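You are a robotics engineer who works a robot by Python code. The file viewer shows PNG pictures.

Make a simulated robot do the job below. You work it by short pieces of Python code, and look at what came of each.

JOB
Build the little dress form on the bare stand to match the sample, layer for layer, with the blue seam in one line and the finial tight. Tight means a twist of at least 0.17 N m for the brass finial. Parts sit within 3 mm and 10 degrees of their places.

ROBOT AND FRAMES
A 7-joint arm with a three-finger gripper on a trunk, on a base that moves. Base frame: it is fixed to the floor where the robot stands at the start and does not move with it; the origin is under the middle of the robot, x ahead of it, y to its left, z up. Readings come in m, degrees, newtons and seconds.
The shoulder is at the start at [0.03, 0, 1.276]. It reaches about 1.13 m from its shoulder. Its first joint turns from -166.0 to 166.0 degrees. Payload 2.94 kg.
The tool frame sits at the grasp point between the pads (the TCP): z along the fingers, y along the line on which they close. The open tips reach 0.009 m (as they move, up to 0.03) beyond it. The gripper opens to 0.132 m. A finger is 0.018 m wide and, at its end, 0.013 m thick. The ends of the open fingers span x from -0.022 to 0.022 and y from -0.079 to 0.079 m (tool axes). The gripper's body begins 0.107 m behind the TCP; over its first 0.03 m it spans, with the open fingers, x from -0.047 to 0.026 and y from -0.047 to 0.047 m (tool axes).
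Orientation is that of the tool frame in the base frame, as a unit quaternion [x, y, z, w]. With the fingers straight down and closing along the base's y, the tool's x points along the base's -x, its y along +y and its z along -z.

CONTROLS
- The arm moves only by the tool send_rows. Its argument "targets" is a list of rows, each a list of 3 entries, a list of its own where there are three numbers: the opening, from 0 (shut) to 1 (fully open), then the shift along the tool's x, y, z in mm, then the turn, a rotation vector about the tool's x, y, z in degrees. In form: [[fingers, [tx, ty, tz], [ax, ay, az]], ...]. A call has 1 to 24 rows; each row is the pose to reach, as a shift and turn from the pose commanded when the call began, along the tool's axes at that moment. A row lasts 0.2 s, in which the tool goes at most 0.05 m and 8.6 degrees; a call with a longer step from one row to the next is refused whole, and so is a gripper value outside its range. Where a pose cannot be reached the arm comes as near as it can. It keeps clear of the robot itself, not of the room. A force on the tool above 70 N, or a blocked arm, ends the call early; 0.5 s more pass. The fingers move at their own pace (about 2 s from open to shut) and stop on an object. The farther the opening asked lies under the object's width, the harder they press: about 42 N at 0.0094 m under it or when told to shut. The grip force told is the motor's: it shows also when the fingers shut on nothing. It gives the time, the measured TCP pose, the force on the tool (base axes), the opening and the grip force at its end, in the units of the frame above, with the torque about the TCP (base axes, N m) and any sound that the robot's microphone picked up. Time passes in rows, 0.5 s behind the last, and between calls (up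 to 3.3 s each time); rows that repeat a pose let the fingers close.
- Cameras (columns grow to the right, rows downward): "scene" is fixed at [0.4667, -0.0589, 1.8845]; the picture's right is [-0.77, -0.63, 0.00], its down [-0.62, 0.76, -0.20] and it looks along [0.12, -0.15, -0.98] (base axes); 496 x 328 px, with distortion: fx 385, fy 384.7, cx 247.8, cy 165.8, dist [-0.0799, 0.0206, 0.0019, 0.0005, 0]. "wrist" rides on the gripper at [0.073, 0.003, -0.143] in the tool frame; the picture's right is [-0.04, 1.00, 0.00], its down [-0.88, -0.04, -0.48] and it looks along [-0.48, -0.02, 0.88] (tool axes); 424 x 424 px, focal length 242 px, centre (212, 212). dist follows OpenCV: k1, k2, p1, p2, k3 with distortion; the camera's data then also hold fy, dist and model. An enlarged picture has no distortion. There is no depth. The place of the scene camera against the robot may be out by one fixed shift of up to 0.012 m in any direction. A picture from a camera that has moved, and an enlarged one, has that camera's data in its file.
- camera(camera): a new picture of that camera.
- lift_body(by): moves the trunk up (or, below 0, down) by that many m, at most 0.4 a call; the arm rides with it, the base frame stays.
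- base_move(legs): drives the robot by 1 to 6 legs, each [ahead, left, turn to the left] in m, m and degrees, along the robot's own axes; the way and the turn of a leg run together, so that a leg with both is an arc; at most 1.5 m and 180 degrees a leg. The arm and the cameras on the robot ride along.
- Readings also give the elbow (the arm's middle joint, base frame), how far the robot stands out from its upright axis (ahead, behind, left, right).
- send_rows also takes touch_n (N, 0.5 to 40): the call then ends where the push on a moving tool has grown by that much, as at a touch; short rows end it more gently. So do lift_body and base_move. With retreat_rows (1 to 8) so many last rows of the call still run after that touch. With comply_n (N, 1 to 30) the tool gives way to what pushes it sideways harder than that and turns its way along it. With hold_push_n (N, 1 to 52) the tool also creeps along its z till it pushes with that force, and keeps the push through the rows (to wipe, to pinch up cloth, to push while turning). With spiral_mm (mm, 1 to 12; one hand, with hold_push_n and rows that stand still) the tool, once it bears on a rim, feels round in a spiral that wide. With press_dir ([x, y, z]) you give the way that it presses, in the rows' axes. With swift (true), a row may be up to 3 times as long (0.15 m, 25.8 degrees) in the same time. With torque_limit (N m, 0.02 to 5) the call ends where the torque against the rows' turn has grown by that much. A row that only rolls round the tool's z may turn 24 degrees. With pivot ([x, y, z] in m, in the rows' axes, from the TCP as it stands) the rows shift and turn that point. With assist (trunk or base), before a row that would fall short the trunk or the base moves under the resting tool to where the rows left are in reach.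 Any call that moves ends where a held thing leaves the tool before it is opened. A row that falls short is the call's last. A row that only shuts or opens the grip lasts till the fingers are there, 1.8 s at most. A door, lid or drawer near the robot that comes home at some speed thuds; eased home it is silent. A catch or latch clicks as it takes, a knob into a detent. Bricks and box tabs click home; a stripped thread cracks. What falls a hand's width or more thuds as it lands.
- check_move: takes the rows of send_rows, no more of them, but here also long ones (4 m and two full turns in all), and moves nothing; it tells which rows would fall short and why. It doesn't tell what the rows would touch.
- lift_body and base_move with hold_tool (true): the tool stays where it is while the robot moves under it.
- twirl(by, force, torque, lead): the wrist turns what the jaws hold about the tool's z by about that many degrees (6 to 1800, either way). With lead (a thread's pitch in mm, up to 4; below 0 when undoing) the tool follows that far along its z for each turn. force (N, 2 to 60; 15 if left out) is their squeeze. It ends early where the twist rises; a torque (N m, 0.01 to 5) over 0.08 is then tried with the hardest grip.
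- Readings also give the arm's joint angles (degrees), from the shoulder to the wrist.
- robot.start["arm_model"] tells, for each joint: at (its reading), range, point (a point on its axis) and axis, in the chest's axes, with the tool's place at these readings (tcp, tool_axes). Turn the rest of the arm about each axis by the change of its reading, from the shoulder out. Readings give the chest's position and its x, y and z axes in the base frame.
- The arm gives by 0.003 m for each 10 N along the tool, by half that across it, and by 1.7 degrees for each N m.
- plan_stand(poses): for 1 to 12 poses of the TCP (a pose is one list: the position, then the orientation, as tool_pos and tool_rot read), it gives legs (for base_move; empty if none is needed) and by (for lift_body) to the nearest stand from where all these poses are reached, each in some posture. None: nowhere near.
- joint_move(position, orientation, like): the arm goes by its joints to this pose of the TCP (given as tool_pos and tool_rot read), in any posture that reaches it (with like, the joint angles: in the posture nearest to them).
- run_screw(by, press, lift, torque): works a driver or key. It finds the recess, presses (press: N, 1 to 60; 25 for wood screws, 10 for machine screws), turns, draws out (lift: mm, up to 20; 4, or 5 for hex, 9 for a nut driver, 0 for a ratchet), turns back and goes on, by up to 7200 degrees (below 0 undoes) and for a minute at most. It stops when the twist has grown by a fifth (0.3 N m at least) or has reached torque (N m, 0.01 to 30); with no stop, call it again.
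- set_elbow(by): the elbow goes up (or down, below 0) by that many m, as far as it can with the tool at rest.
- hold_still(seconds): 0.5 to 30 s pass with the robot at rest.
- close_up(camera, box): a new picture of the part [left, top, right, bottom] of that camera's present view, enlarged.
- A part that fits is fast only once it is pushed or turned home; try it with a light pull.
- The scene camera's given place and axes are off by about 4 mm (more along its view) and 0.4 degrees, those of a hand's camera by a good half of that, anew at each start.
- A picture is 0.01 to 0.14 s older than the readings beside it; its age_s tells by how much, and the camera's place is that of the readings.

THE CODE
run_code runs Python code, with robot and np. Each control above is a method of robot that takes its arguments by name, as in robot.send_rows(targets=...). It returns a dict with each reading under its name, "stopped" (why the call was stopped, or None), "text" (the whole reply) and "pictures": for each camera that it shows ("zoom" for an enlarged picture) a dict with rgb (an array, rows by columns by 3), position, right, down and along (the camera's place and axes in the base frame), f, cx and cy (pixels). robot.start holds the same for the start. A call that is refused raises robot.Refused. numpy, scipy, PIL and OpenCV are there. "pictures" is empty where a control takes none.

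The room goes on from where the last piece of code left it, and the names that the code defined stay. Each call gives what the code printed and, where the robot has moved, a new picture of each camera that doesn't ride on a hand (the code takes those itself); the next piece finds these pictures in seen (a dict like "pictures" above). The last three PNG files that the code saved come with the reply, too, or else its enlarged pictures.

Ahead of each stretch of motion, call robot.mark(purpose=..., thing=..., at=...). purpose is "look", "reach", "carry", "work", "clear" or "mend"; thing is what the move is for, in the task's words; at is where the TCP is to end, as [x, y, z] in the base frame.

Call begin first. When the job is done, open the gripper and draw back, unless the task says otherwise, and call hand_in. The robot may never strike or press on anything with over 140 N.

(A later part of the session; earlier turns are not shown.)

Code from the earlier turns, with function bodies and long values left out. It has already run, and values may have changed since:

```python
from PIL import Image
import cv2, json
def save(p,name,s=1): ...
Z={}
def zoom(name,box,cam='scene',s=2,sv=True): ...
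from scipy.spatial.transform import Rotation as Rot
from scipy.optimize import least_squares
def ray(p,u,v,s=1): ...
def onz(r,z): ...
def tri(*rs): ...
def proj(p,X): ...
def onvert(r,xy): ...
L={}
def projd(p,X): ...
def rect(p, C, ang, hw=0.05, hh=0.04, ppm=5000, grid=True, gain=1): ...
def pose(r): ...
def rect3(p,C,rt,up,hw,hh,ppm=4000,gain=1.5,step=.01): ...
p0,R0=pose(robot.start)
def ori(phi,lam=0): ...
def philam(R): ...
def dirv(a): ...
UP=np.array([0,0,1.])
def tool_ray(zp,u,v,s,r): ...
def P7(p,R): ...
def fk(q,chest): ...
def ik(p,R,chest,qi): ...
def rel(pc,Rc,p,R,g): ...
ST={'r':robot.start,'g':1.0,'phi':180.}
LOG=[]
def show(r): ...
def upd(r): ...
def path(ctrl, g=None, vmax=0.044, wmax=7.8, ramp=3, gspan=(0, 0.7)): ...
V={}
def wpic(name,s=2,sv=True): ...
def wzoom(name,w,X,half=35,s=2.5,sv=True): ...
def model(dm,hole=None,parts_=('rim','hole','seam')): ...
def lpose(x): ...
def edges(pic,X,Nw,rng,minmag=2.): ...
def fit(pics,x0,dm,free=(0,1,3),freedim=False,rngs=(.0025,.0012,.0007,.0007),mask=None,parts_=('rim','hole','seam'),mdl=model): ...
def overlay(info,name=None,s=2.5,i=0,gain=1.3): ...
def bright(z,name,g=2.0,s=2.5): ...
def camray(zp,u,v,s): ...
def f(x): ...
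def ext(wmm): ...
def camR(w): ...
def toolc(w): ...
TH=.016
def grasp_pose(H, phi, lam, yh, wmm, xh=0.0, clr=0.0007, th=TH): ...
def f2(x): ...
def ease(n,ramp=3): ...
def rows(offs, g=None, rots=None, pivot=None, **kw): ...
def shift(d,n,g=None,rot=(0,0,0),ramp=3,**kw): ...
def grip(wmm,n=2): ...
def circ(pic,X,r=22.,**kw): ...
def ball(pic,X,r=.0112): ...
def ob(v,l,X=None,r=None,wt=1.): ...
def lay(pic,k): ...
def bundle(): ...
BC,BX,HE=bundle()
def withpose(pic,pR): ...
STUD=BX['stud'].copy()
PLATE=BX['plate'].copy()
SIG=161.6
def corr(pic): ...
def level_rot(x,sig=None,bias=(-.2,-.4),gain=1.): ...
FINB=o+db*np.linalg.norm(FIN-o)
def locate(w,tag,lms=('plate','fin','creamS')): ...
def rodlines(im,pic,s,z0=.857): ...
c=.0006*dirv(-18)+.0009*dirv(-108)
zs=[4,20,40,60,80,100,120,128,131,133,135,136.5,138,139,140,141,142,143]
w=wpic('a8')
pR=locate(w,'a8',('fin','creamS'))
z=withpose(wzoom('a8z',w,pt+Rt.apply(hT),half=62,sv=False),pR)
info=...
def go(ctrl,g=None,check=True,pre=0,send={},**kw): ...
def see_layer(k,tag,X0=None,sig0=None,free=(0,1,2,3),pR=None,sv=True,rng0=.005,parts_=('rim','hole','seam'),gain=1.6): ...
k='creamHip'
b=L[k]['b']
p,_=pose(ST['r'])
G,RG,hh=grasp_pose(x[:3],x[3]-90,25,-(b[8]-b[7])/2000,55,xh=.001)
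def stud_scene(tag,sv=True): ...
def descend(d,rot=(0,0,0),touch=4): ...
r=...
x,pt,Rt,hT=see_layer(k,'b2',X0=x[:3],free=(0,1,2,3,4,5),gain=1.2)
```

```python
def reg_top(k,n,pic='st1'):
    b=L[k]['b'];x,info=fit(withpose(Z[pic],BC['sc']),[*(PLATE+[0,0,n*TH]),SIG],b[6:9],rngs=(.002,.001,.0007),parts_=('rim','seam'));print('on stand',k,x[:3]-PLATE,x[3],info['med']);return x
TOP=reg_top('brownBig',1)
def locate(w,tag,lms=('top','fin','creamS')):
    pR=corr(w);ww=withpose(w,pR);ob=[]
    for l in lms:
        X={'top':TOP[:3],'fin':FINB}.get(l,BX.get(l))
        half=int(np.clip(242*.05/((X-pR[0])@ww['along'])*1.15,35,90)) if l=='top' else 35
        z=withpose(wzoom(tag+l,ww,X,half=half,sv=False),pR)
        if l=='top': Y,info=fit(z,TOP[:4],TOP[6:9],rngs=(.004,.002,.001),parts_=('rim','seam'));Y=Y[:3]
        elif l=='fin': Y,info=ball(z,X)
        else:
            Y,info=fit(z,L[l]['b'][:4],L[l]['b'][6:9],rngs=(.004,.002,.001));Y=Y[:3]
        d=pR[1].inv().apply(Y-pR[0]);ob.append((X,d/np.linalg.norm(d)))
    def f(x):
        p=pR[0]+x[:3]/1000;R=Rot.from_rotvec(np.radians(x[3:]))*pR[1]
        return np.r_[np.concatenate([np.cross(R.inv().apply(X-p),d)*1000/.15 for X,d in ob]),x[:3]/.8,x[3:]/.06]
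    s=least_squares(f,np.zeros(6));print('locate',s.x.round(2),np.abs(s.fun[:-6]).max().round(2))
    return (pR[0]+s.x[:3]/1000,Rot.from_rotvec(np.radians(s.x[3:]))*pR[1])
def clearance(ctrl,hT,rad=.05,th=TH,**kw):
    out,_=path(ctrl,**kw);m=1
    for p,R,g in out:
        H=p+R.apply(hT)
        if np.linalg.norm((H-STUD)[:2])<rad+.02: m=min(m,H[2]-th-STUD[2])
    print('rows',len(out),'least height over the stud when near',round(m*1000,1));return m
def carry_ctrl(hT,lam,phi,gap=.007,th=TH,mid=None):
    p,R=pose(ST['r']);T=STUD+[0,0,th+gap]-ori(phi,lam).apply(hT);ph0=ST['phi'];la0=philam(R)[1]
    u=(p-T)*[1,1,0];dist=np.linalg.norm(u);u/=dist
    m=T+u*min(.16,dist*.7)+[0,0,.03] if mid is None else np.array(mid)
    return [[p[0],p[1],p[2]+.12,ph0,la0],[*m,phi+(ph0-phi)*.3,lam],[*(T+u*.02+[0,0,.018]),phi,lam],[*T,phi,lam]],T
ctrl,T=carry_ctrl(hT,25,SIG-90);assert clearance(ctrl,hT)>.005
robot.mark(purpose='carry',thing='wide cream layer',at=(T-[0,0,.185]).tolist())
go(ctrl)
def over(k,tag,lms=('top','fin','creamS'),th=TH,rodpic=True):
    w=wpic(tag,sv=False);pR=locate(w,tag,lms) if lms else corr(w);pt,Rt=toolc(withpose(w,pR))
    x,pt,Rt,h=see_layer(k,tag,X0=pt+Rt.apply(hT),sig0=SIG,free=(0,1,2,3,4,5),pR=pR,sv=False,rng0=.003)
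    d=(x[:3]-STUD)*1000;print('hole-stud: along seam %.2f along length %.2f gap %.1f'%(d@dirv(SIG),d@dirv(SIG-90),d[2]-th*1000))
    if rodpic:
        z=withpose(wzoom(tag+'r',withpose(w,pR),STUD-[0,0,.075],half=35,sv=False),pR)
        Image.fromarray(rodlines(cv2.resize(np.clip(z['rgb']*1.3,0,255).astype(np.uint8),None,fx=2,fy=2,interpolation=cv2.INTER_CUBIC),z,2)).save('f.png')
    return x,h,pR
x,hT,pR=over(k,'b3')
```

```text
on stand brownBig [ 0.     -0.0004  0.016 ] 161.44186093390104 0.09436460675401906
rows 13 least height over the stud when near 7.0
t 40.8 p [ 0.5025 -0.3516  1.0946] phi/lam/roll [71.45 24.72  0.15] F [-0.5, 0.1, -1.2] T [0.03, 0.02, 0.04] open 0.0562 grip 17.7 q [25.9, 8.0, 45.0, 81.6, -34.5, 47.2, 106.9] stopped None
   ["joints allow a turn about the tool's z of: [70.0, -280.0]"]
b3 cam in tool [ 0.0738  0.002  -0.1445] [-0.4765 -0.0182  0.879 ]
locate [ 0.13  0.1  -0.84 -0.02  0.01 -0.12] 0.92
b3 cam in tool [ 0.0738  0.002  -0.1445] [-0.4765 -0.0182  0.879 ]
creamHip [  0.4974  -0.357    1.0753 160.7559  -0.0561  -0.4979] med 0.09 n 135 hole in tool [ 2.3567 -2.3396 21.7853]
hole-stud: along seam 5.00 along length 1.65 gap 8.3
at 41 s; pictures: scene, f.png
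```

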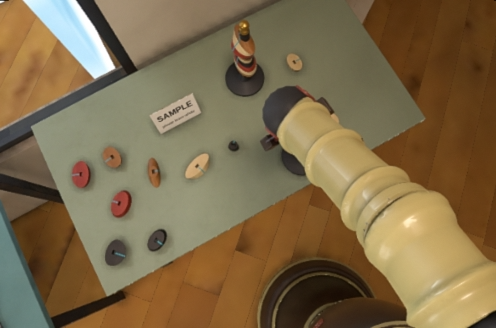

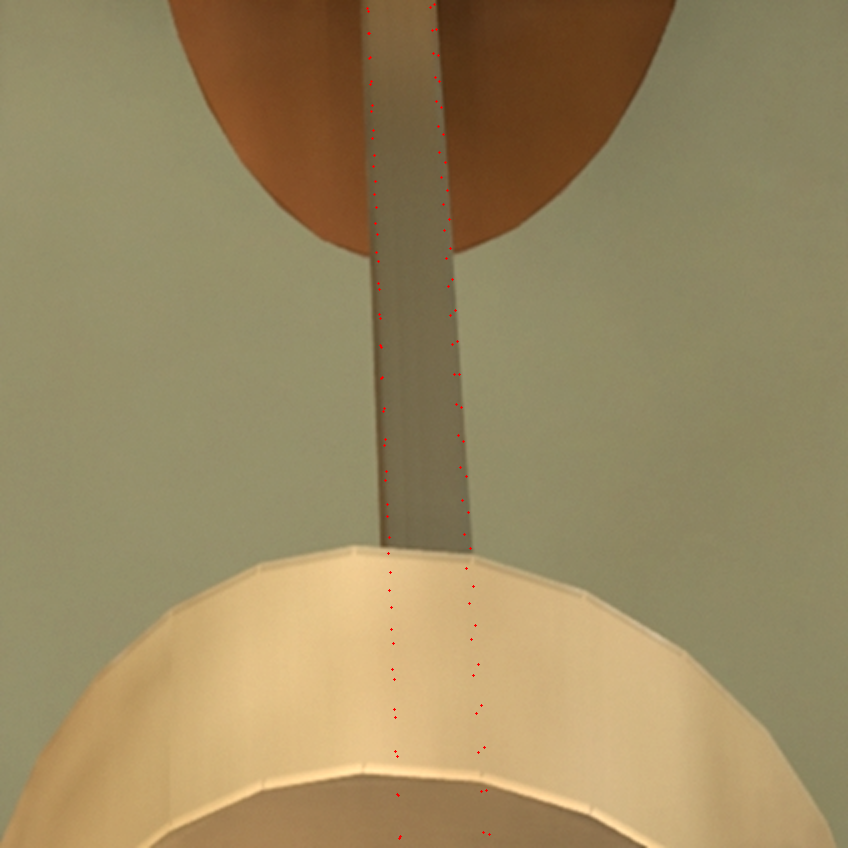

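```python
Rm=lambda i:pose(LOG[i])[1]
Rc=Rot.from_quat([0,1,0,0]);hist={}
Rc=Rc*(R0.inv()*ori(158,20));hist[0]=Rc
Rc=Rc*(Rm(0).inv()*ori(154.5,25))
for i in(1,2,3):hist[i]=Rc
Rc=Rc*(Rm(3).inv()*ori(70,25));hist[4]=Rc
Rc=Rc*Rot.from_rotvec(np.radians(Rm(4).inv().apply([0.4903,0.7717,1.9462])))
for i in(5,6,7,8,9):hist[i]=Rc
Rc=Rc*(Rm(9).inv()*ori(L['creamHip']['b'][3]-90,25));hist[10]=Rc
Rc=Rc*Rot.from_rotvec(np.radians(Rm(10).inv().apply([0,0,.3])));hist[11]=hist[12]=Rc
Rc=Rc*(Rm(12).inv()*ori(SIG-90,25));hist[13]=Rc
print(len(LOG))
for i in hist: print(i,np.round(philam(hist[i]),2),np.degrees((Rm(i)*hist[i].inv()).as_rotvec()).round(2),LOG[i]['tool_pos'],LOG[i]['chest position'])
print(T,toolc(withpose(V['b3'],pR))[0],np.round(philam(toolc(withpose(V['b3'],pR))[1]),2))
```

```text
14
0 [158.    20.15  -0.06] [0.27 0.26 0.01] [0.4708, -0.3492, 1.1177] [0.0045, -0.0033, 1.2745]
1 [154.49  25.35  -0.14] [-0.11  0.24 -0.02] [0.66, -0.3359, 0.8515] [0.0069, -0.0022, 1.2749]
2 [154.49  25.35  -0.14] [-0.11  0.24 -0.02] [0.6598, -0.336, 0.7977] [0.0071, -0.0022, 1.2749]
3 [154.49  25.35  -0.14] [-0.08  0.48  0.11] [0.6595, -0.3358, 0.7981] [0.0069, -0.0021, 1.2749]
4 [69.89 24.76  0.43] [-0.2   0.05  0.03] [0.5489, -0.3675, 1.1015] [0.0052, -0.0009, 1.2774]
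5 [71.84 24.54 -0.46] [0.2  0.11 0.21] [0.5098, -0.3522, 1.0887] [0.005, -0.0009, 1.2774]
6 [71.84 24.54 -0.46] [0.27 0.16 0.1 ] [0.5079, -0.3522, 1.0663] [0.0048, -0.001, 1.2774]
7 [71.84 24.54 -0.46] [0.09 0.03 0.14] [0.5071, -0.3517, 1.0331] [0.005, -0.0013, 1.2782]
8 [71.84 24.54 -0.46] [0.19 0.08 0.06] [0.5086, -0.3544, 0.8941] [0.005, -0.0012, 1.2764]
9 [71.84 24.54 -0.46] [0.22 0.27 0.18] [0.5089, -0.3531, 0.8949] [0.0061, -0.0015, 1.2774]
10 [36.9  24.92  0.34] [-0.03  0.   -0.17] [0.595, -0.1393, 0.8345] [0.0073, 0.001, 1.2769]
11 [37.2  24.92  0.34] [0.03 0.19 0.12] [0.5922, -0.14, 0.7967] [0.0073, 0.0011, 1.2769]
12 [37.2  24.92  0.34] [0.03 0.19 0.12] [0.5921, -0.14, 0.7967] [0.0073, 0.0011, 1.2769]
13 [71.48 24.97  0.19] [ 0.25 -0.04 -0.03] [0.5025, -0.3516, 1.0946] [0.0037, -0.0013, 1.277]
[ 0.5062 -0.3542  1.0949] [ 0.5018 -0.3511  1.0961] [71.46 24.75  0.29]
at 41 s; pictures: none, as the robot has not moved
```

```python
def rod_offset(z,z0,z1):
    # lateral offset (along the seam) of the rod's silhouette against the model, between two heights
    u=dirv(SIG);v=dirv(SIG+90);o=z['position'];res=[]
    for zz in np.linspace(z0,z1,25):
        C=np.r_[STUD[:2],zz];view=(C-o)*[1,1,0];view/=np.linalg.norm(view);n=np.cross(UP,view);n*=np.sign(n@u)
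        hw=abs(n@u)*.0034+abs(n@v)*.0057
        X=np.array([C+hw*n,C-hw*n]);q,ok=edges(z,X,np.array([n,-n]),.0015,1.)
        if ok.all():
            Y=[]
            for uu in q:
                oo,d=ray(z,*uu);Y.append(oo+d*((C-oo)@view)/(d@view))
            res.append([(Y[0]+Y[1]-2*C)@n/2,(Y[0]-Y[1])@n-2*hw])
    res=np.array(res)*1000;print('rod offset mm',np.median(res,0).round(2),res[:,0].std().round(2),len(res));return np.median(res[:,0])/1000
off=rod_offset(withpose(Z['b3r'],pR),.94,.972)
def align(x,off=0.,gap=.002,th=TH,lev=.7,n=4,extra=np.zeros(3)):
    rot=level_rot(x,gain=lev);D=STUD+off*dirv(SIG)+extra+[0,0,th+gap]-x[:3];print('align',D*1000,rot)
    e=ease(n,2);exy=np.minimum(1,e*1.3)
    return rows(np.c_[exy[:,None]*D[:2],e*D[2]],rots=exy[:,None]*rot,pivot=hT)
align(x,off)
x,hT,pR=over(k,'b4',rodpic=False);z=withpose(wzoom('b4r',withpose(V['b4'],pR),STUD-[0,0,.075],half=35,sv=False),pR);off=rod_offset(z,.94,.972)
```

```text
rod offset mm [0.16 0.23] 0.08 25
align [ 4.0732 -3.0894 -6.2575] [-0.0324  0.1175  0.8441]
t 42.1 p [ 0.5084 -0.3553  1.0872] phi/lam/roll [72.03 24.79  0.12] F [0.5, 0.3, -0.3] T [0.07, 0.01, 0.01] open 0.0562 grip 18.0 q [26.0, 9.3, 45.0, 80.5, -34.6, 46.8, 106.5] stopped None
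   ["joints allow a turn about the tool's z of: [70.0, -280.0]"]
b4 cam in tool [ 0.0724  0.002  -0.1449] [-0.4757 -0.0205  0.8794]
locate [ 0.2   0.7  -1.65  0.08  0.03 -0.03] 0.73
b4 cam in tool [ 0.0724  0.002  -0.1449] [-0.4757 -0.0205  0.8794]
creamHip [  0.5029  -0.3609   1.0677 160.9331   0.1553  -0.4934] med 0.07 n 135 hole in tool [ 2.3338 -2.3819 21.8623]
hole-stud: along seam -1.37 along length -0.33 gap 0.6
rod offset mm [0.47 0.1 ] 0.07 25
at 42 s; pictures: scene, 118_zoom.png, 120_zoom.png, 121_zoom.png
```

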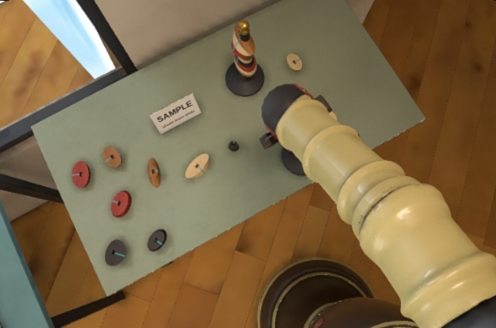

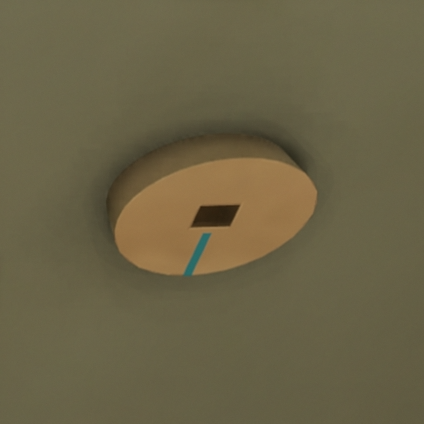

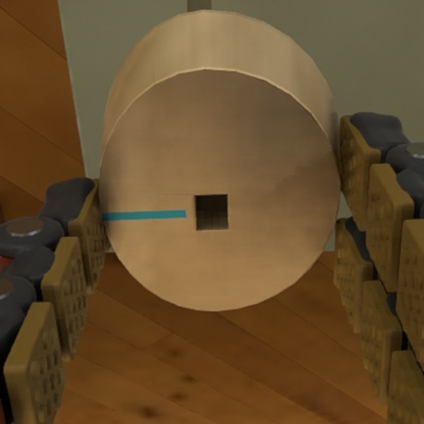

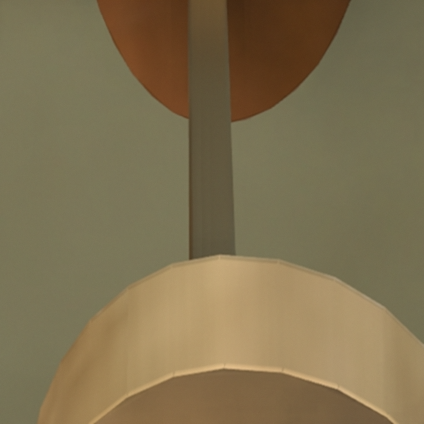

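```python
def thread(x,off=0.,th=TH,gain=1.,touch=3.5,to=.024):
    c=(STUD+off*dirv(SIG)-x[:3])*[1,1,0]*gain;gap=(x[2]-th-STUD[2])*1000
    zs=[max(0,gap-1.5)*.5,max(0,gap-1.5)]+[gap+v for v in (.5,2.5,5,7.5,9.5,11,12.5,14.5,17,20) if v<to*1000-1]+[gap+to*1000]
    return rows(np.array([c+[0,0,-zz/1000] for zz in zs]),rots=np.array([[0,0,(SIG-x[3])]]*len(zs)),pivot=hT,touch_n=touch)
r=thread(x,off,gain=.9)
w=wpic('b5',sv=False);pt,Rt=toolc(w);bright(wzoom('b5z',w,pt+Rt.apply(hT),sv=False),'b5z.png',1.3,2)
```

```text
t 45.2 p [ 0.5074 -0.3552  1.0711] phi/lam/roll [73.23 25.06  0.23] F [-1.2, -3.2, -1.6] T [-0.06, 0.04, -0.01] open 0.0562 grip 18.0 q [25.8, 9.7, 46.3, 80.7, -36.4, 44.8, 107.6] stopped stopped in row 13: the force on the tool changed by as much as was asked; the commanded pose now lies on the row's line, as far along as the tool got
   ["joints allow a turn about the tool's z of: [70.0, -280.0]", "stopped in row 13: the force on the tool changed by as much as was asked; the commanded pose now lies on the row's line, as far along as the tool got"]
b5 cam in tool [ 0.0741  0.0024 -0.1443] [-0.4743 -0.022   0.8799]
at 45 s; pictures: scene, b5z.png
```

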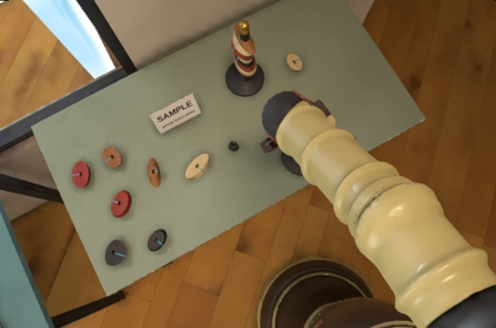

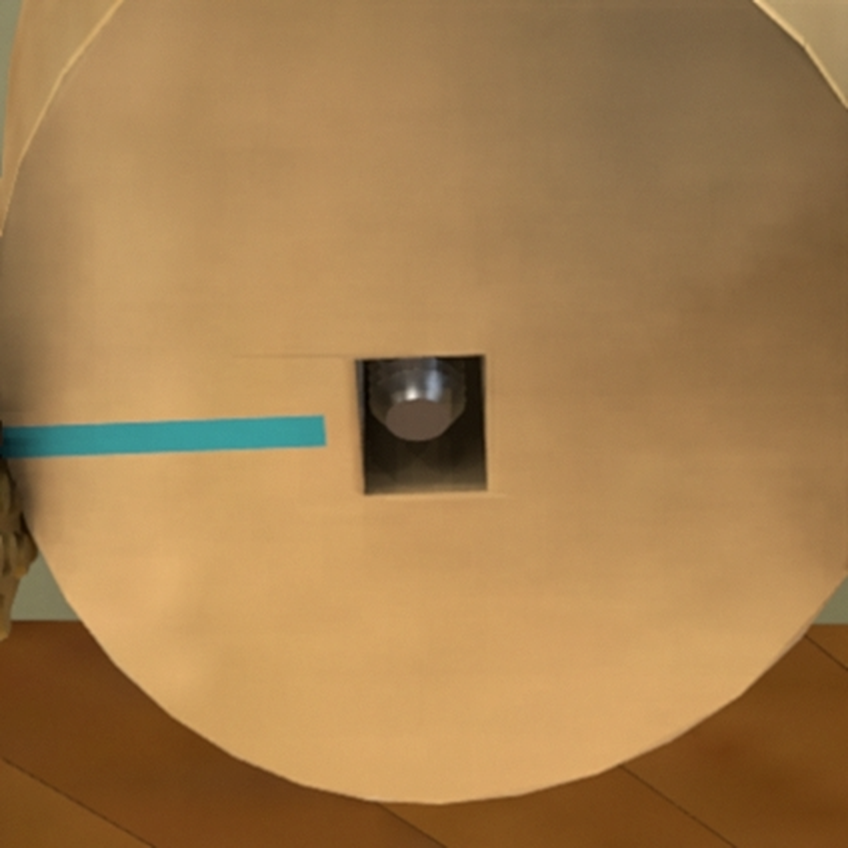

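```python
def slide(c,depth,touch=7,over_=.005):
    D=depth*1000;zs=[2]+list(np.linspace(2,D-10,max(2,int(D/25)+1))[1:])+[D-6,D-3.5,D-2]+list(np.arange(D-1,D+over_*1000+.1,1.))
    return rows(np.array([np.array(c)+[0,0,-zz/1000] for zz in zs]),touch_n=touch)
def seat(k,n,tag,th=TH):
    w=wpic(tag,sv=False);pt,Rt=toolc(withpose(w,corr(w)))
    x,pt,Rt,h=see_layer(k,tag,X0=pt+Rt.apply(hT),sig0=SIG,free=(0,1,2,3,4,5),rng0=.003,parts_=('rim','seam'),gain=1.3)
    print('top - wanted mm',(x[:3]-PLATE-[0,0,(n-1)*TH+th])*1000);return x
r=slide(.0011*dirv(-108)+.0001*dirv(SIG),1.051-(PLATE[2]+2*TH))
x=seat(k,2,'b6')
```

```text
t 54.2 p [ 0.5061 -0.356   0.9083] phi/lam/roll [73.21 24.99  0.14] F [-0.3, 0.7, -0.3] T [0.0, 0.0, -0.02] open 0.0562 grip 18.3 q [26.0, 23.2, 54.8, 71.5, -46.3, 35.2, 120.5] stopped stopped in row 17: the force on the tool changed by as much as was asked; the commanded pose now lies on the row's line, as far along as the tool got
   ["joints allow a turn about the tool's z of: [60.0, -300.0]", "stopped in row 17: the force on the tool changed by as much as was asked; the commanded pose now lies on the row's line, as far along as the tool got"]
b6 cam in tool [ 0.0727  0.0024 -0.1451] [-0.4748 -0.0215  0.8798]
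b6 cam in tool [ 0.0727  0.0024 -0.1451] [-0.4748 -0.0215  0.8798]
creamHip [  0.501   -0.3622   0.8905 162.2991   0.0038  -0.3196] med 0.07 n 95 hole in tool [ 2.3626 -2.3539 21.8743]
top - wanted mm [-0.6874 -2.0751  1.2009]
at 54 s; pictures: scene, b6f.png
```

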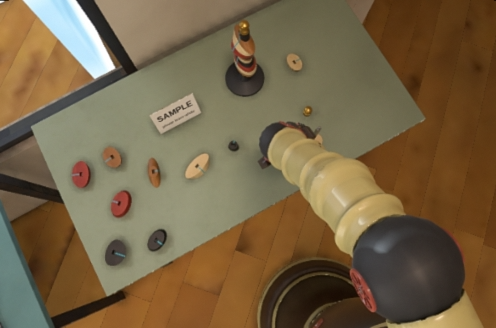

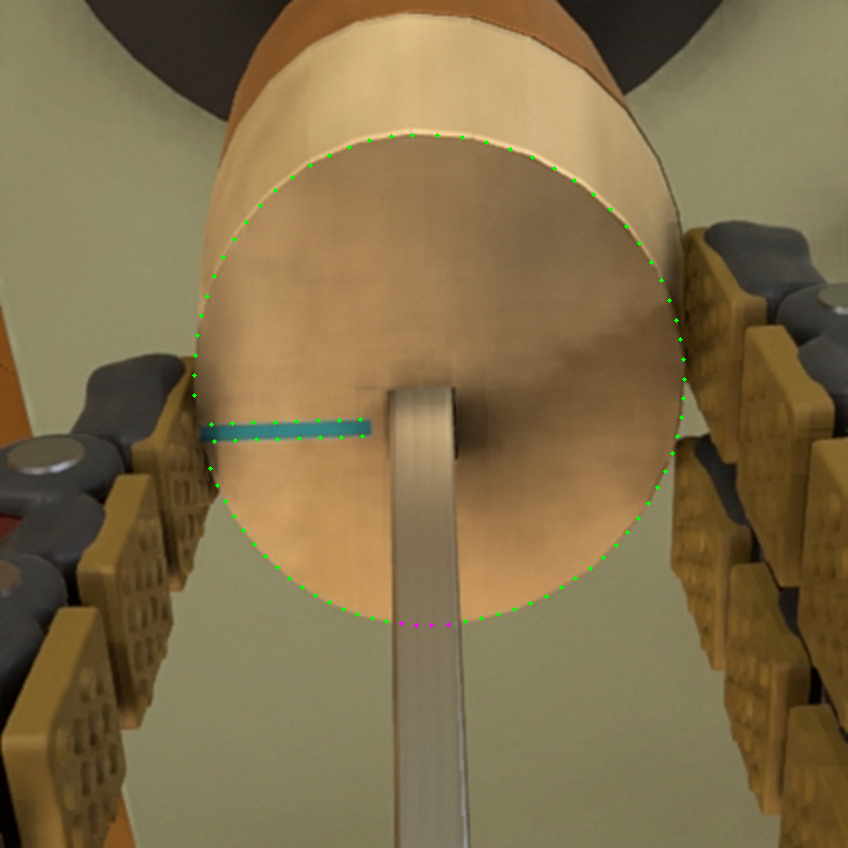

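```python
k='redB';b=L[k]['b'];print(b)
phi=b[3]+90;lam=-16.5
G,RG,hh=grasp_pose(b[:3],phi,lam,.002,52,xh=.001);print(G,hh)
SH=np.array([.15,-.01,0]);ch=np.array([.153,-.013,1.276])
for p_,ph_,la_,qi in [(G,phi,lam,[0,53,35,61,24,40,48]),([.5,-.36,.92],251.6,lam,[45,10,68,79,-43,22,-75]),([.5,-.36,1.09],251.6,lam,[45,3,33,105,-26,34,-94]),([.704,-.579,.79],160.6,-10,[51,80,11,35,0,53,-31])]:
    q,e=ik(np.array(p_),ori(ph_,la_),ch,np.array(qi,float));print(q.round(),round(e,1))
p,_=pose(ST['r'])
robot.mark(purpose='clear',thing='wide cream layer',at=p.tolist())
grip(68,1)
robot.mark(purpose='reach',thing='tapered red layer',at=G.tolist())
A=G-SH+[0,0,.05]
go([[*(p+.04*dirv(72)+[0,0,.035]),73,25],[.58,-.16,.93,85,12],[*A,phi,lam]],g=66/132)
r=upd(robot.base_move(legs=[[.15,-.01,0]]));print(r['robot x, y, heading'],r['chest position'])
x,pt,Rt,h=see_layer(k,'c1',rng0=.008)
```

```text
[ 0.8225  0.0958  0.7778 21.4355  0.      0.     35.6783 22.965  23.7636 12.635   7.7575]
[0.823  0.089  0.7963] [0.001  0.002  0.0196]
[-2. 55. 33. 59. 24. 42. 52.] 0.0
[ 39.   3.  68.  85. -41.  24. -73.] 0.0
[ 39.   1.  36. 108. -29.  33. -87.] 0.0
[ 46.  86.   6.  30.  -5.  66. -24.] 0.0
t 55.1 p [ 0.5068 -0.3557  0.9077] phi/lam/roll [73.17 25.02 -0.02] F [0.5, -0.2, 0.9] T [0.03, 0.0, 0.03] open 0.0675 grip 0.1 q [26.1, 23.2, 54.7, 71.5, -46.2, 35.2, 120.3] stopped None
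   ['mean force: [0.18, 0.85, -0.07]', "joints allow a turn about the tool's z of: [60.0, -300.0]"]
t 59.0 p [0.6743 0.0969 0.843 ] phi/lam/roll [111.25 -16.55  -0.04] F [0.0, -0.1, -1.0] T [0.0, 0.02, 0.03] open 0.0659 grip 0.1 q [-2.1, 45.4, 39.7, 58.1, 22.5, 44.4, 53.5] stopped None
   ["joints allow a turn about the tool's z of: [120.0, -230.0]"]
t 61.5 p [0.8317 0.0855 0.8441] phi/lam/roll [111.11 -16.42  -0.25] F [0.6, -0.4, 0.2] T [0.03, 0.01, 0.03] open 0.0659 grip 0.1 q [-2.1, 45.4, 39.7, 58.0, 22.5, 44.4, 53.6] stopped None
[0.1563, -0.0114, -0.2] [0.1653, -0.0074, 1.2763]
c1 cam in tool [ 0.0734  0.0024 -0.1454] [-0.4761 -0.0191  0.8792]
redB [ 0.8231  0.0943  0.7772 22.0083  0.      0.    ] med 0.12 n 133 hole in tool [-6.9338 -4.2868 70.3321]
at 62 s; pictures: scene, c1f.png
```

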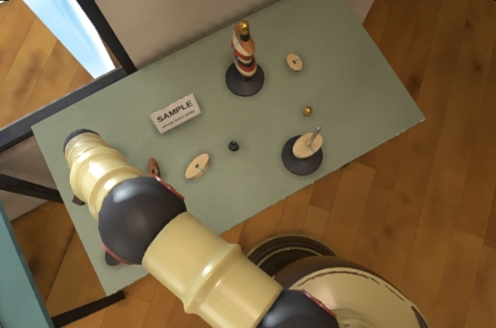

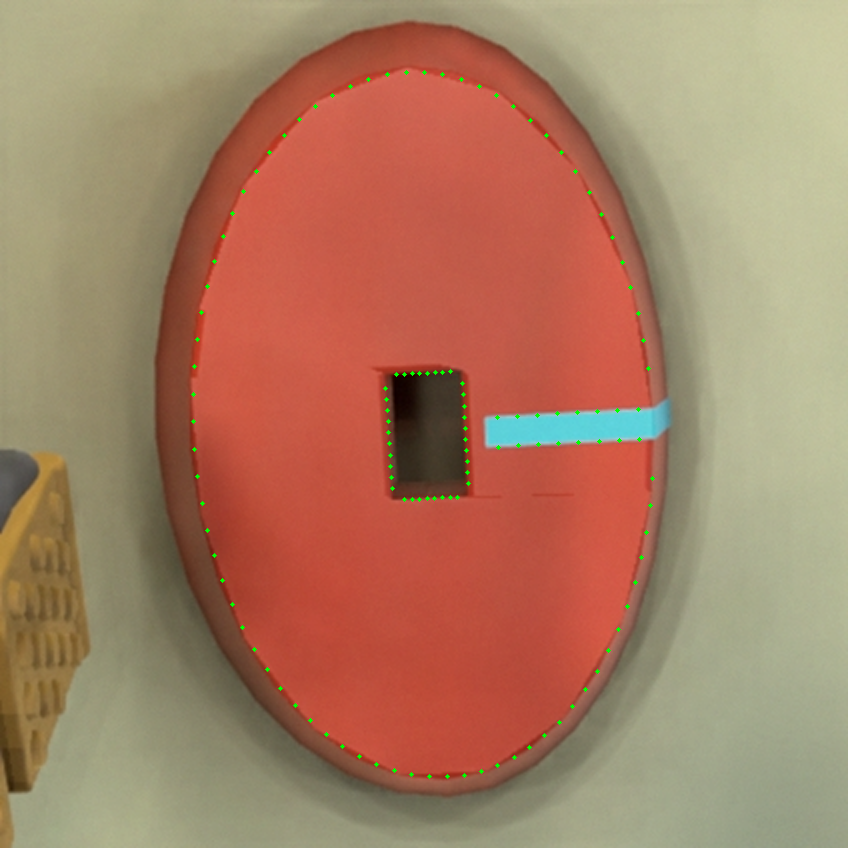

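```python
stud_scene('st2',sv=False);TOP=reg_top('creamHip',2,'st2')
G,RG,hh=grasp_pose(x[:3],x[3]+90,lam,.0013,52,xh=.001);rot=np.degrees((RG*Rt.inv()).as_rotvec());print(G-pt,rot)
r=descend(G-pt,[0,0,rot[2]])
if not r['stopped']: r=grip(47.5,3)
x,pt,Rt,hT=see_layer(k,'c2',X0=x[:3],free=(0,1,2,3,4,5),gain=1.3)
```

```text
stud moved mm [-0.0636 -0.0502  0.    ] [[0.2, 0.0, 0.94], [0.27, -0.28, 0.99]]
on stand creamHip [-0.0001 -0.0004  0.032 ] 162.43292235085 0.16271377126701753
[-0.0076  0.0042 -0.0509] [ 0.0905 -0.075   0.9245]
t 64.3 p [0.8229 0.0902 0.7947] phi/lam/roll [112.28 -16.38  -0.34] F [0.6, -0.2, 1.7] T [-0.01, -0.04, -0.01] open 0.0659 grip 0.1 q [-2.7, 50.7, 40.0, 55.4, 23.3, 41.9, 51.8] stopped None
   ["joints allow a turn about the tool's z of: [120.0, -230.0]"]
t 65.7 p [0.8243 0.0899 0.7942] phi/lam/roll [112.16 -16.09  -0.16] F [0.3, -0.8, 3.6] T [-0.01, -0.13, -0.01] open 0.0515 grip 13.1 q [-2.7, 50.5, 40.1, 55.5, 23.3, 41.7, 51.8] stopped None
   ['mean force: [1.02, 0.02, 2.44]', "joints allow a turn about the tool's z of: [120.0, -230.0]"]
c2 cam in tool [ 0.0758  0.002  -0.1442] [-0.4745 -0.0204  0.88  ]
redB [ 0.8221  0.0971  0.7771 21.5554  4.6767 -0.3753] med 0.10 n 135 hole in tool [ 0.9069  1.64   20.2486]
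at 66 s; pictures: scene, c2f.png
```

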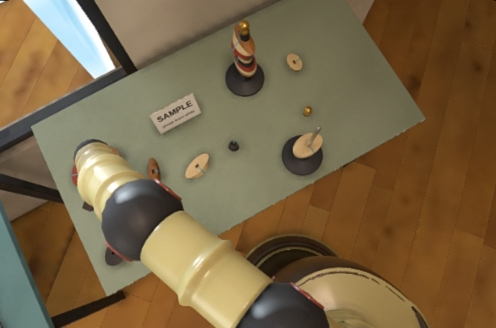

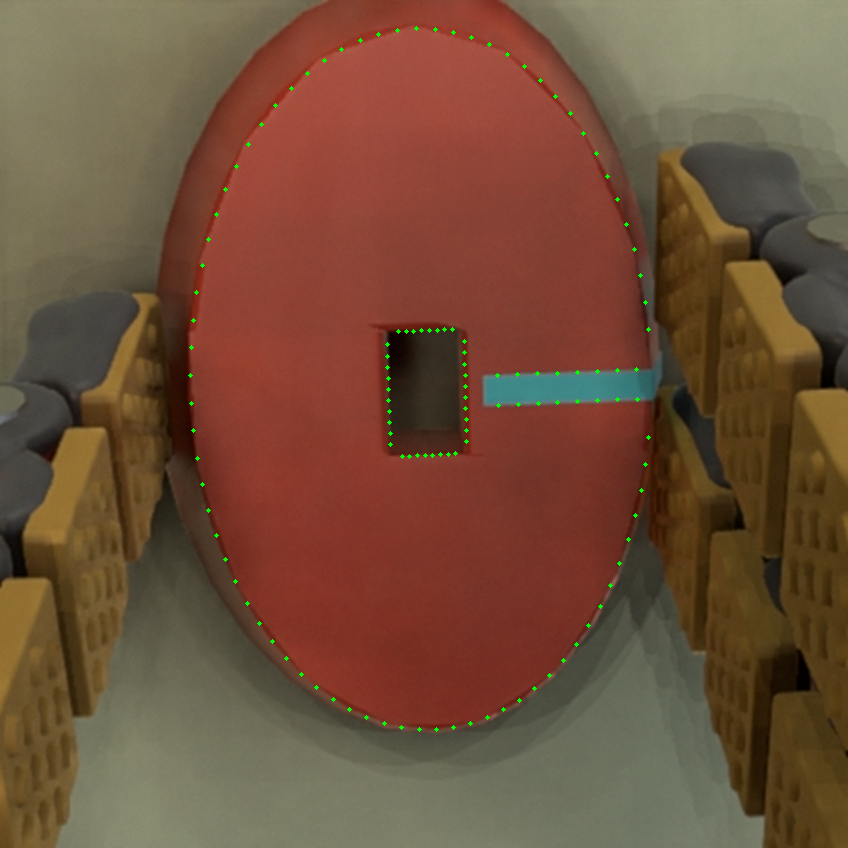

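```python
xr,info=fit(withpose(Z['c2z'],corr(V['c2'])),x[:4],b[6:9],free=(0,1,2,3),rngs=(.002,.001,.0007));pt,Rt=toolc(withpose(V['c2'],corr(V['c2'])));hT=Rt.inv().apply(xr[:3]-pt);print(xr[:4],info['med'],hT)
robot.mark(purpose='carry',thing='tapered red layer',at=[.502,-.36,.924])
shift([0,0,.03],3,ramp=2)
x,pt,Rt,h=see_layer(k,'c3',X0=xr[:3]+[0,0,.03],free=(0,1,2,3),gain=1.3,sv=False)
def side(a,b_,name,g=1.4): Image.fromarray(np.clip(np.hstack([Z[a]['rgb'],Z[b_]['rgb']])*g,0,255).astype(np.uint8)).resize((1484,742),Image.LANCZOS).save(name)
side('c2z','c3z','f.png');print([(Z[a]['f'],Z[a]['cx'],Z[a]['cy']) for a in('c2z','c3z')])
```

```text
[ 0.8219  0.0971  0.7771 21.6004] 0.1357389514944074 [0.0009 0.0014 0.0203]
t 66.7 p [0.8221 0.0889 0.8228] phi/lam/roll [112.27 -16.29  -0.27] F [0.0, -0.1, -0.5] T [-0.02, 0.04, -0.03] open 0.0514 grip 12.4 q [-2.6, 46.9, 40.2, 58.0, 22.8, 42.8, 52.4] stopped None
   ["joints allow a turn about the tool's z of: [120.0, -230.0]"]
c3 cam in tool [ 0.0746  0.0034 -0.144 ] [-0.4765 -0.0226  0.8788]
redB [ 0.8208  0.0951  0.8046 21.3089  0.      0.    ] med 0.09 n 133 hole in tool [ 0.8444  1.1277 20.7616]
[(884.9, 193.7, 255.9), (869.9, 186.8, 276.7)]
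at 67 s; pictures: scene, f.png
```

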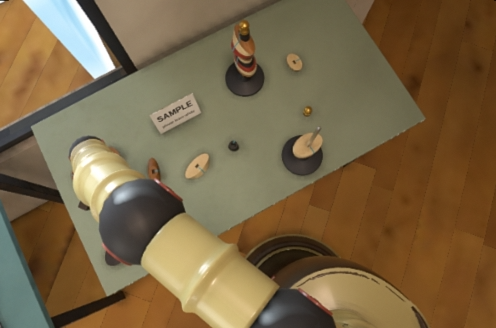

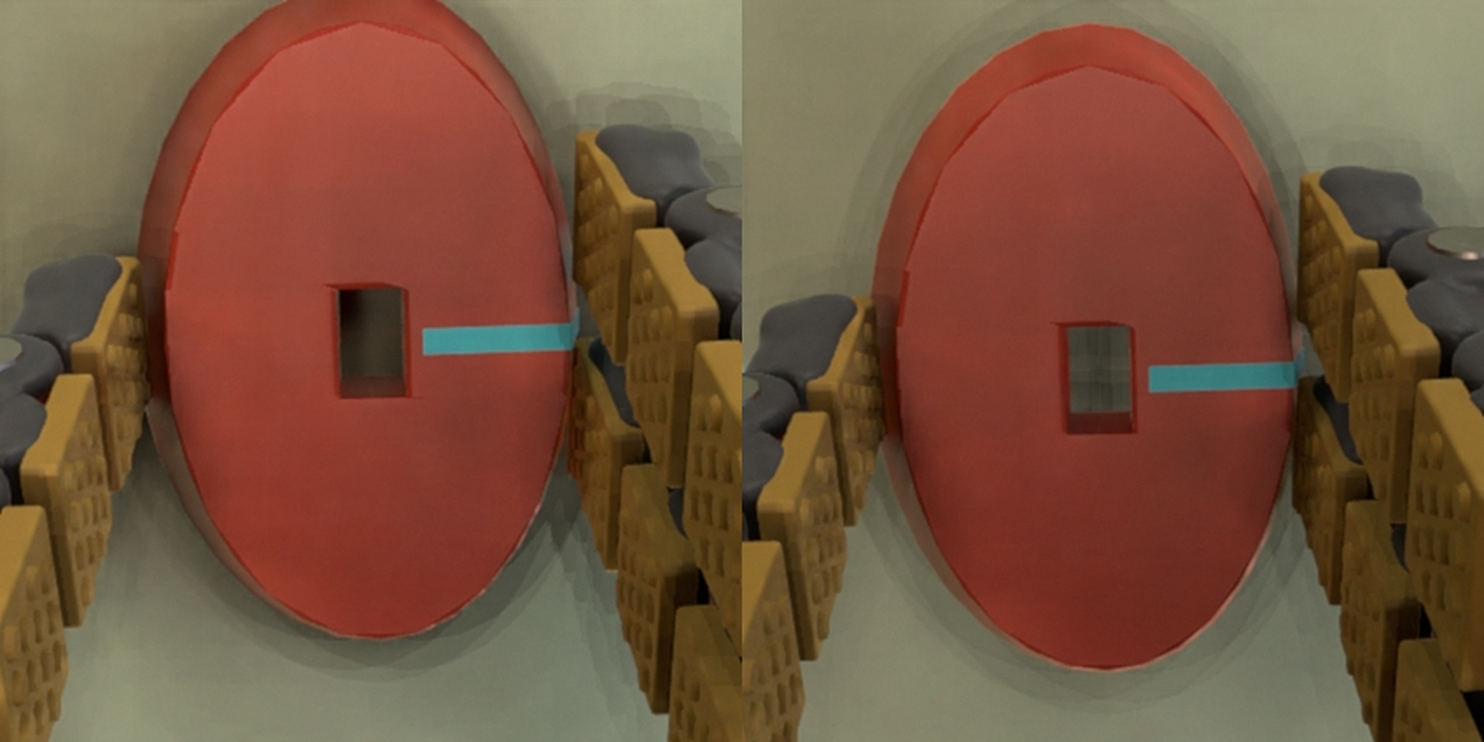

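```python
hT=h;ST['phi']=112.
ctrl,T=carry_ctrl(hT,lam,SIG+90,gap=.008,mid=[.62,-.18,1.11]);assert clearance(ctrl,hT)>.005
go(ctrl);print(T)
def peek(k,tag,th=TH,lms=None,free=(0,1,2,3),gain=1.6):
    w=wpic(tag,sv=False);pR=locate(w,tag,lms) if lms else corr(w);pt,Rt=toolc(withpose(w,pR))
    x,pt,Rt,h=see_layer(k,tag,X0=pt+Rt.apply(hT),sig0=SIG,free=free,pR=pR,sv=False,rng0=.003)
    d=(x[:3]-STUD)*1000;print('hole-stud: along seam %.2f along length %.2f gap %.1f'%(d@dirv(SIG),d@dirv(SIG-90),d[2]-th*1000))
    z=withpose(wzoom(tag+'h',withpose(w,pR),x[:3],sv=False),pR);Z[tag+'h']=z
    im=cv2.resize(np.clip(z['rgb'][112:312,112:312]*gain,0,255).astype(np.uint8),None,fx=4,fy=4,interpolation=cv2.INTER_CUBIC)
    def dots(X,col):
        for q in (proj(z,X)-112)*4: cv2.circle(im,(int(round(q[0])),int(round(q[1]))),1,col,-1)
    dots([STUD+.002*dirv(a) for a in range(0,360,30)],(255,0,0))
    P,N,K=model(L[k]['b'][6:9],parts_=('hole',));p,R=lpose(x);dots(p+R.apply(P),(0,255,0));dots(p+R.apply(P-[0,0,th]),(0,255,255))
    Image.fromarray(im).save('peek.png');return x,h,pR
def studat(tag,u,v):
    S=onz(ray(Z[tag+'h'],u/4+112,v/4+112),STUD[2]);print('stud seen - model',(S-STUD)*1000);return S-STUD
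x,hT,pR=peek(k,'c4',lms=('fin','creamS'));save(V['c4'],'w.png',1.5)
```

```text
rows 22 least height over the stud when near 8.0
t 72.4 p [ 0.5062 -0.3547  1.0927] phi/lam/roll [251.54 -16.36   0.31] F [-0.2, -0.5, -0.2] T [0.02, 0.05, -0.03] open 0.0514 grip 11.8 q [38.5, -5.6, 43.0, 104.0, -26.7, 36.1, -88.9] stopped None
   ["joints allow a turn about the tool's z of: [270.0, -80.0]"]
[ 0.5049 -0.3541  1.0947]
c4 cam in tool [ 0.072   0.0044 -0.1454] [-0.477  -0.0168  0.8788]
locate [-0.09 -0.1   0.88 -0.04 -0.03 -0.08] 1.23
c4 cam in tool [ 0.072   0.0044 -0.1454] [-0.477  -0.0168  0.8788]
redB [  0.5021  -0.3567   1.0757 161.2279   0.       0.    ] med 0.10 n 133 hole in tool [ 0.5249  1.1146 20.9797]
hole-stud: along seam 0.66 along length 3.40 gap 8.7
at 72 s; pictures: scene, peek.png, w.png
```

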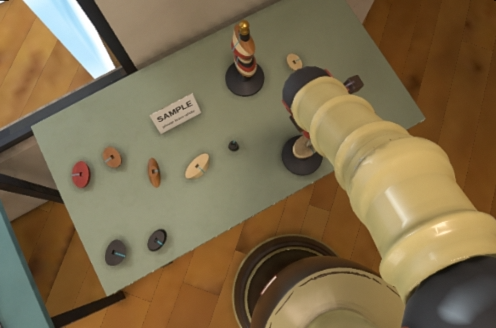

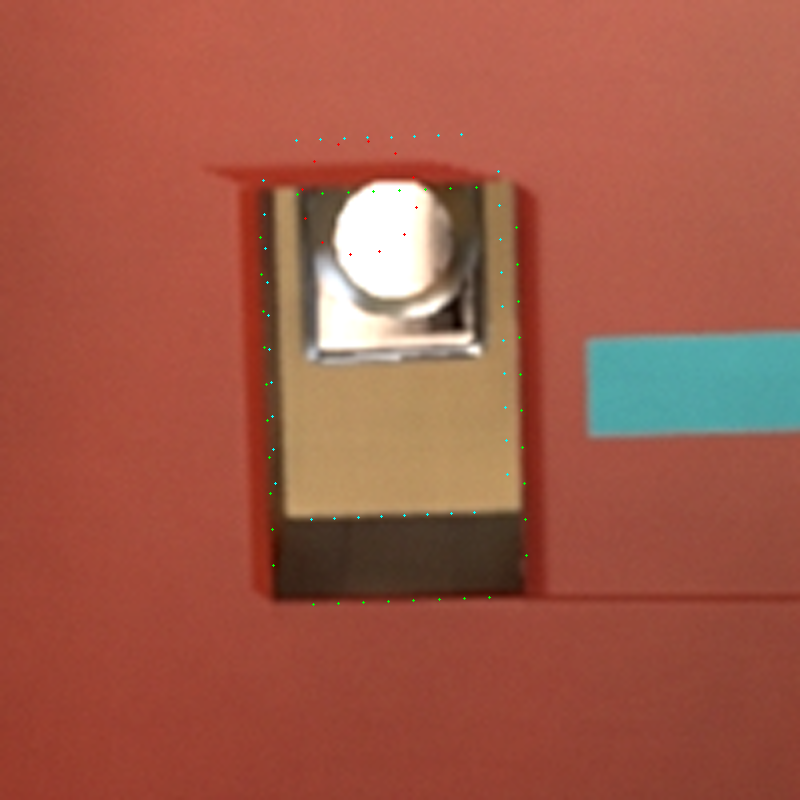

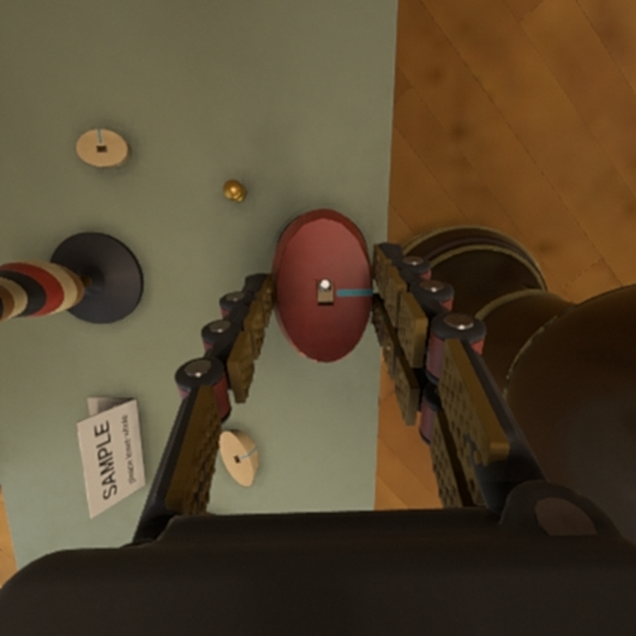

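```python
def enter(x,dS,pitch=0.,roll=0.,th=TH,depth=.007,touch=4):
    # pitch/roll: the layer's own tilt (deg); the hole's middle depth is brought onto the rod
    xx=x.copy();xx[4]=pitch;xx[5]=roll;rot=level_rot(xx,bias=(0,0),gain=.75)
    c=(STUD+dS-x[:3])*[1,1,0];gap=(x[2]-th-STUD[2])*1000;print('enter',c*1000,gap,rot)
    zs=[gap*.15,gap*.45,gap*.75,gap+.5,gap+3,gap+depth*1000-1.5,gap+depth*1000];ex=[.55,1,1,1,1,1,1]
    return rows(np.array([c*e+[0,0,-zz/1000] for zz,e in zip(zs,ex)]),rots=np.array([rot*e for e in ex]),pivot=hT,touch_n=touch)
dS=studat('c4',394,239)
enter(x,dS,pitch=-1.7)
x,hT,pR=peek(k,'c5')
```

```text
stud seen - model [-0.626   1.7832  0.    ]
enter [-1.0739 -1.6473 -0.    ] 8.720493467956114 [-0.4064 -1.2085  0.3721]
t 74.1 p [ 0.504  -0.3557  1.0775] phi/lam/roll [251.59 -16.12  -1.14] F [1.9, 0.1, 0.5] T [0.0, -0.1, 0.02] open 0.0514 grip 11.7 q [39.1, -5.8, 44.7, 104.7, -28.1, 32.5, -87.3] stopped None
   ["joints allow a turn about the tool's z of: [270.0, -90.0]"]
c5 cam in tool [ 0.0718  0.005  -0.1448] [-0.4726 -0.0192  0.881 ]
c5 cam in tool [ 0.0718  0.005  -0.1448] [-0.4726 -0.0192  0.881 ]
redB [  0.5001  -0.3584   1.0591 161.3185   0.       0.    ] med 0.10 n 132 hole in tool [ 0.669   0.9915 20.7644]
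hole-stud: along seam 2.08 along length 1.17 gap -7.9
at 74 s; pictures: scene, peek.png
```

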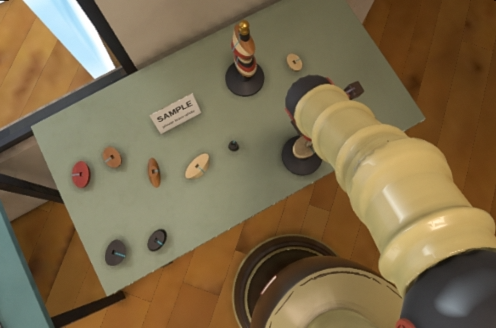

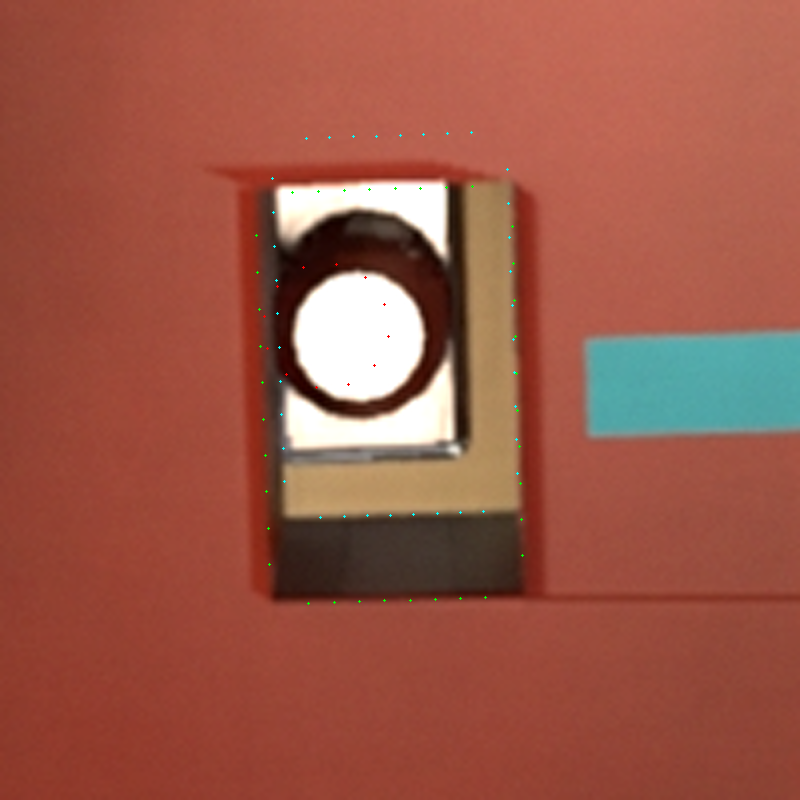

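```python
def slide2(x,c,ztop,th=TH,touch=5,over_=.005):
    sh=(x[2]-th-(STUD[2]-.0115))*1000;D=(x[2]-ztop)*1000
    zs=[.2,max(.4,sh-2),sh-.5,sh+1,sh+2.5,sh+5];z0=zs[-1]
    if D-9>z0: zs+=list(np.linspace(z0,D-9,max(2,int((D-9-z0)/30)+2))[1:])
    zs+=[v for v in [D-5.5,D-3.2,D-1.6] if v>z0+.5]+list(np.arange(D-.4,D+over_*1000+.1,1.))
    print('slide',np.array(c)*1000,D)
    return rows(np.array([np.array(c)+[0,0,-zz/1000] for zz in zs]),touch_n=touch)
dS=studat('c5',359,335);c=(STUD+dS-x[:3])*[1,1,0];print(c@dirv(SIG),c@dirv(SIG-90))
c=c-.0002*dirv(SIG)
r=slide2(x,c,PLATE[2]+3*TH)
x=seat(k,3,'c6');save(V['c6'],'w.png',1.5)
```

```text
stud seen - model [-0.8843  0.6565  0.    ]
-0.001031425042343987 -0.0008231464790416721
slide [ 0.9086 -1.1698 -0.    ] 153.80720641915536
t 81.5 p [ 0.5036 -0.3559  0.9366] phi/lam/roll [251.62 -16.16  -1.39] F [3.0, 2.6, 0.1] T [0.07, -0.09, -0.01] open 0.0508 grip 11.0 q [39.4, 3.6, 59.4, 94.4, -44.9, 20.9, -69.0] stopped stopped in row 12: the force on the tool changed by as much as was asked; the commanded pose now lies on the row's line, as far along as the tool got
   ["joints allow a turn about the tool's z of: [260.0, -130.0]", "stopped in row 12: the force on the tool changed by as much as was asked; the commanded pose now lies on the row's line, as far along as the tool got"]
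c6 cam in tool [ 0.0726  0.0039 -0.145 ] [-0.4746 -0.0201  0.8799]
c6 cam in tool [ 0.0726  0.0039 -0.145 ] [-0.4746 -0.0201  0.8799]
redB [  0.502   -0.3594   0.9251 155.0835 -14.2479  10.6768] med 0.07 n 78 hole in tool [ 2.1604 -0.2306 14.5366]
top - wanted mm [ 0.2744  0.7865 19.7986]
at 81 s; pictures: scene, c6f.png, w.png
```

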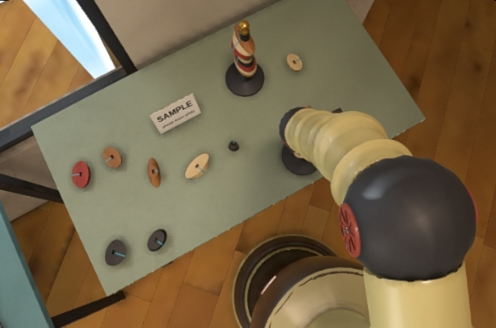

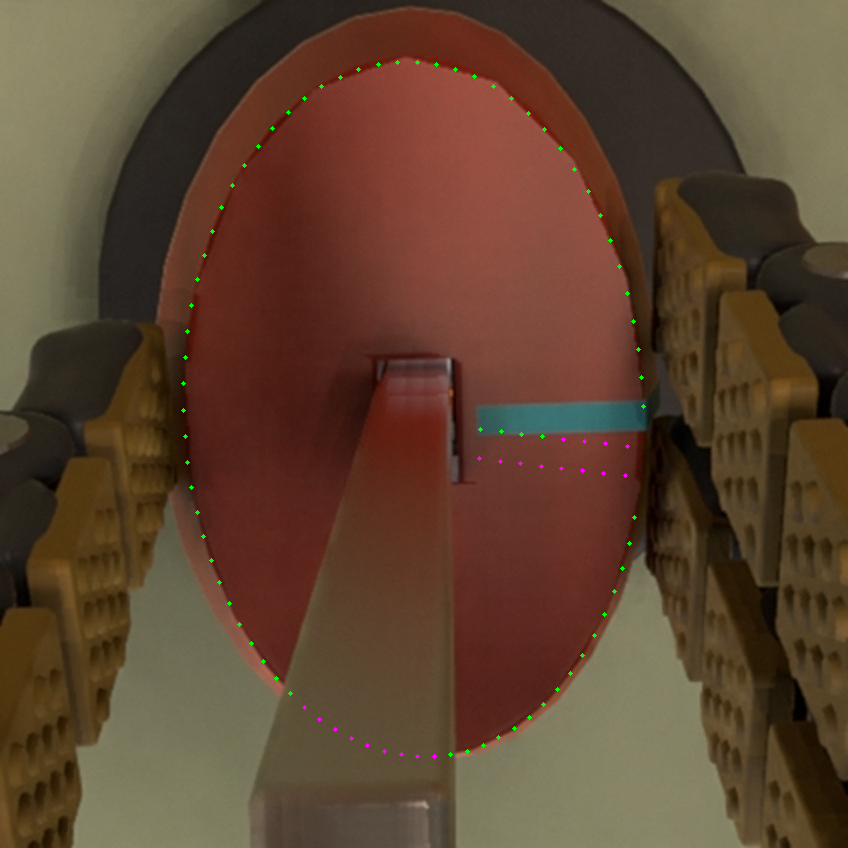

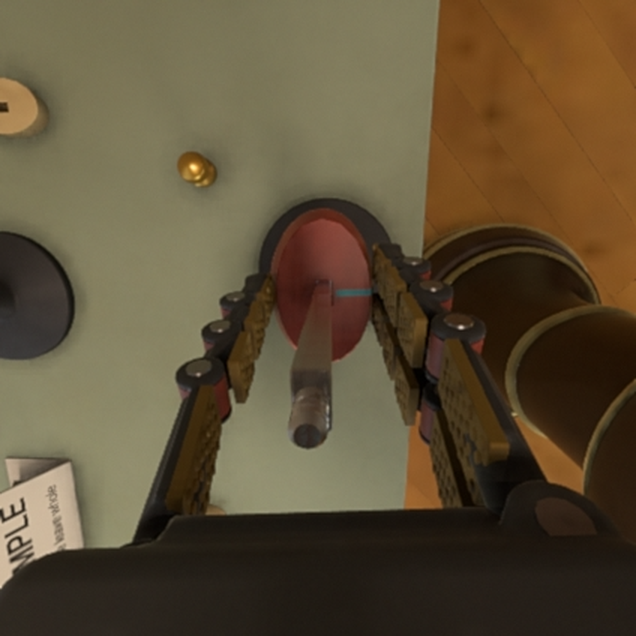

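```python
def seat(k,n,tag,th=TH,sv=False):
    w=wpic(tag,sv=False);pt,Rt=toolc(withpose(w,corr(w)))
    x,pt,Rt,h=see_layer(k,tag,X0=pt+Rt.apply(hT),sig0=SIG,free=(0,1,2,3),rng0=.002,parts_=('rim','seam'),gain=1.3,sv=sv)
    print('top - wanted mm',(x[:3]-PLATE-[0,0,(n-1)*TH+th])*1000);return x
c=np.array([.0007,.0006,0])
r=rows(np.array([c+[0,0,-zz/1000] for zz in [1,4,7,9,10.5,12,13,14,15,16,17]]),touch_n=7)
x=seat(k,3,'c7');save(V['c7'],'w.png',1.2)
```

```text
t 84.3 p [ 0.5042 -0.3555  0.9231] phi/lam/roll [251.67 -16.36  -1.25] F [-1.8, 0.8, 0.4] T [-0.03, 0.08, -0.01] open 0.0508 grip 11.4 q [39.0, 4.5, 61.1, 92.6, -46.6, 20.6, -66.8] stopped stopped in row 11: the force on the tool changed by as much as was asked; the commanded pose now lies on the row's line, as far along as the tool got
   ["joints allow a turn about the tool's z of: [260.0, -140.0]", "stopped in row 11: the force on the tool changed by as much as was asked; the commanded pose now lies on the row's line, as far along as the tool got"]
c7 cam in tool [ 0.0725  0.0038 -0.1445] [-0.474  -0.02    0.8803]
c7 cam in tool [ 0.0725  0.0038 -0.1445] [-0.474  -0.02    0.8803]
redB [  0.5017  -0.3591   0.9041 161.5297   0.       0.    ] med 0.08 n 87 hole in tool [ 0.377   0.6387 21.3603]
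top - wanted mm [ 0.0252  1.0024 -1.188 ]
at 84 s; pictures: scene, w.png
```

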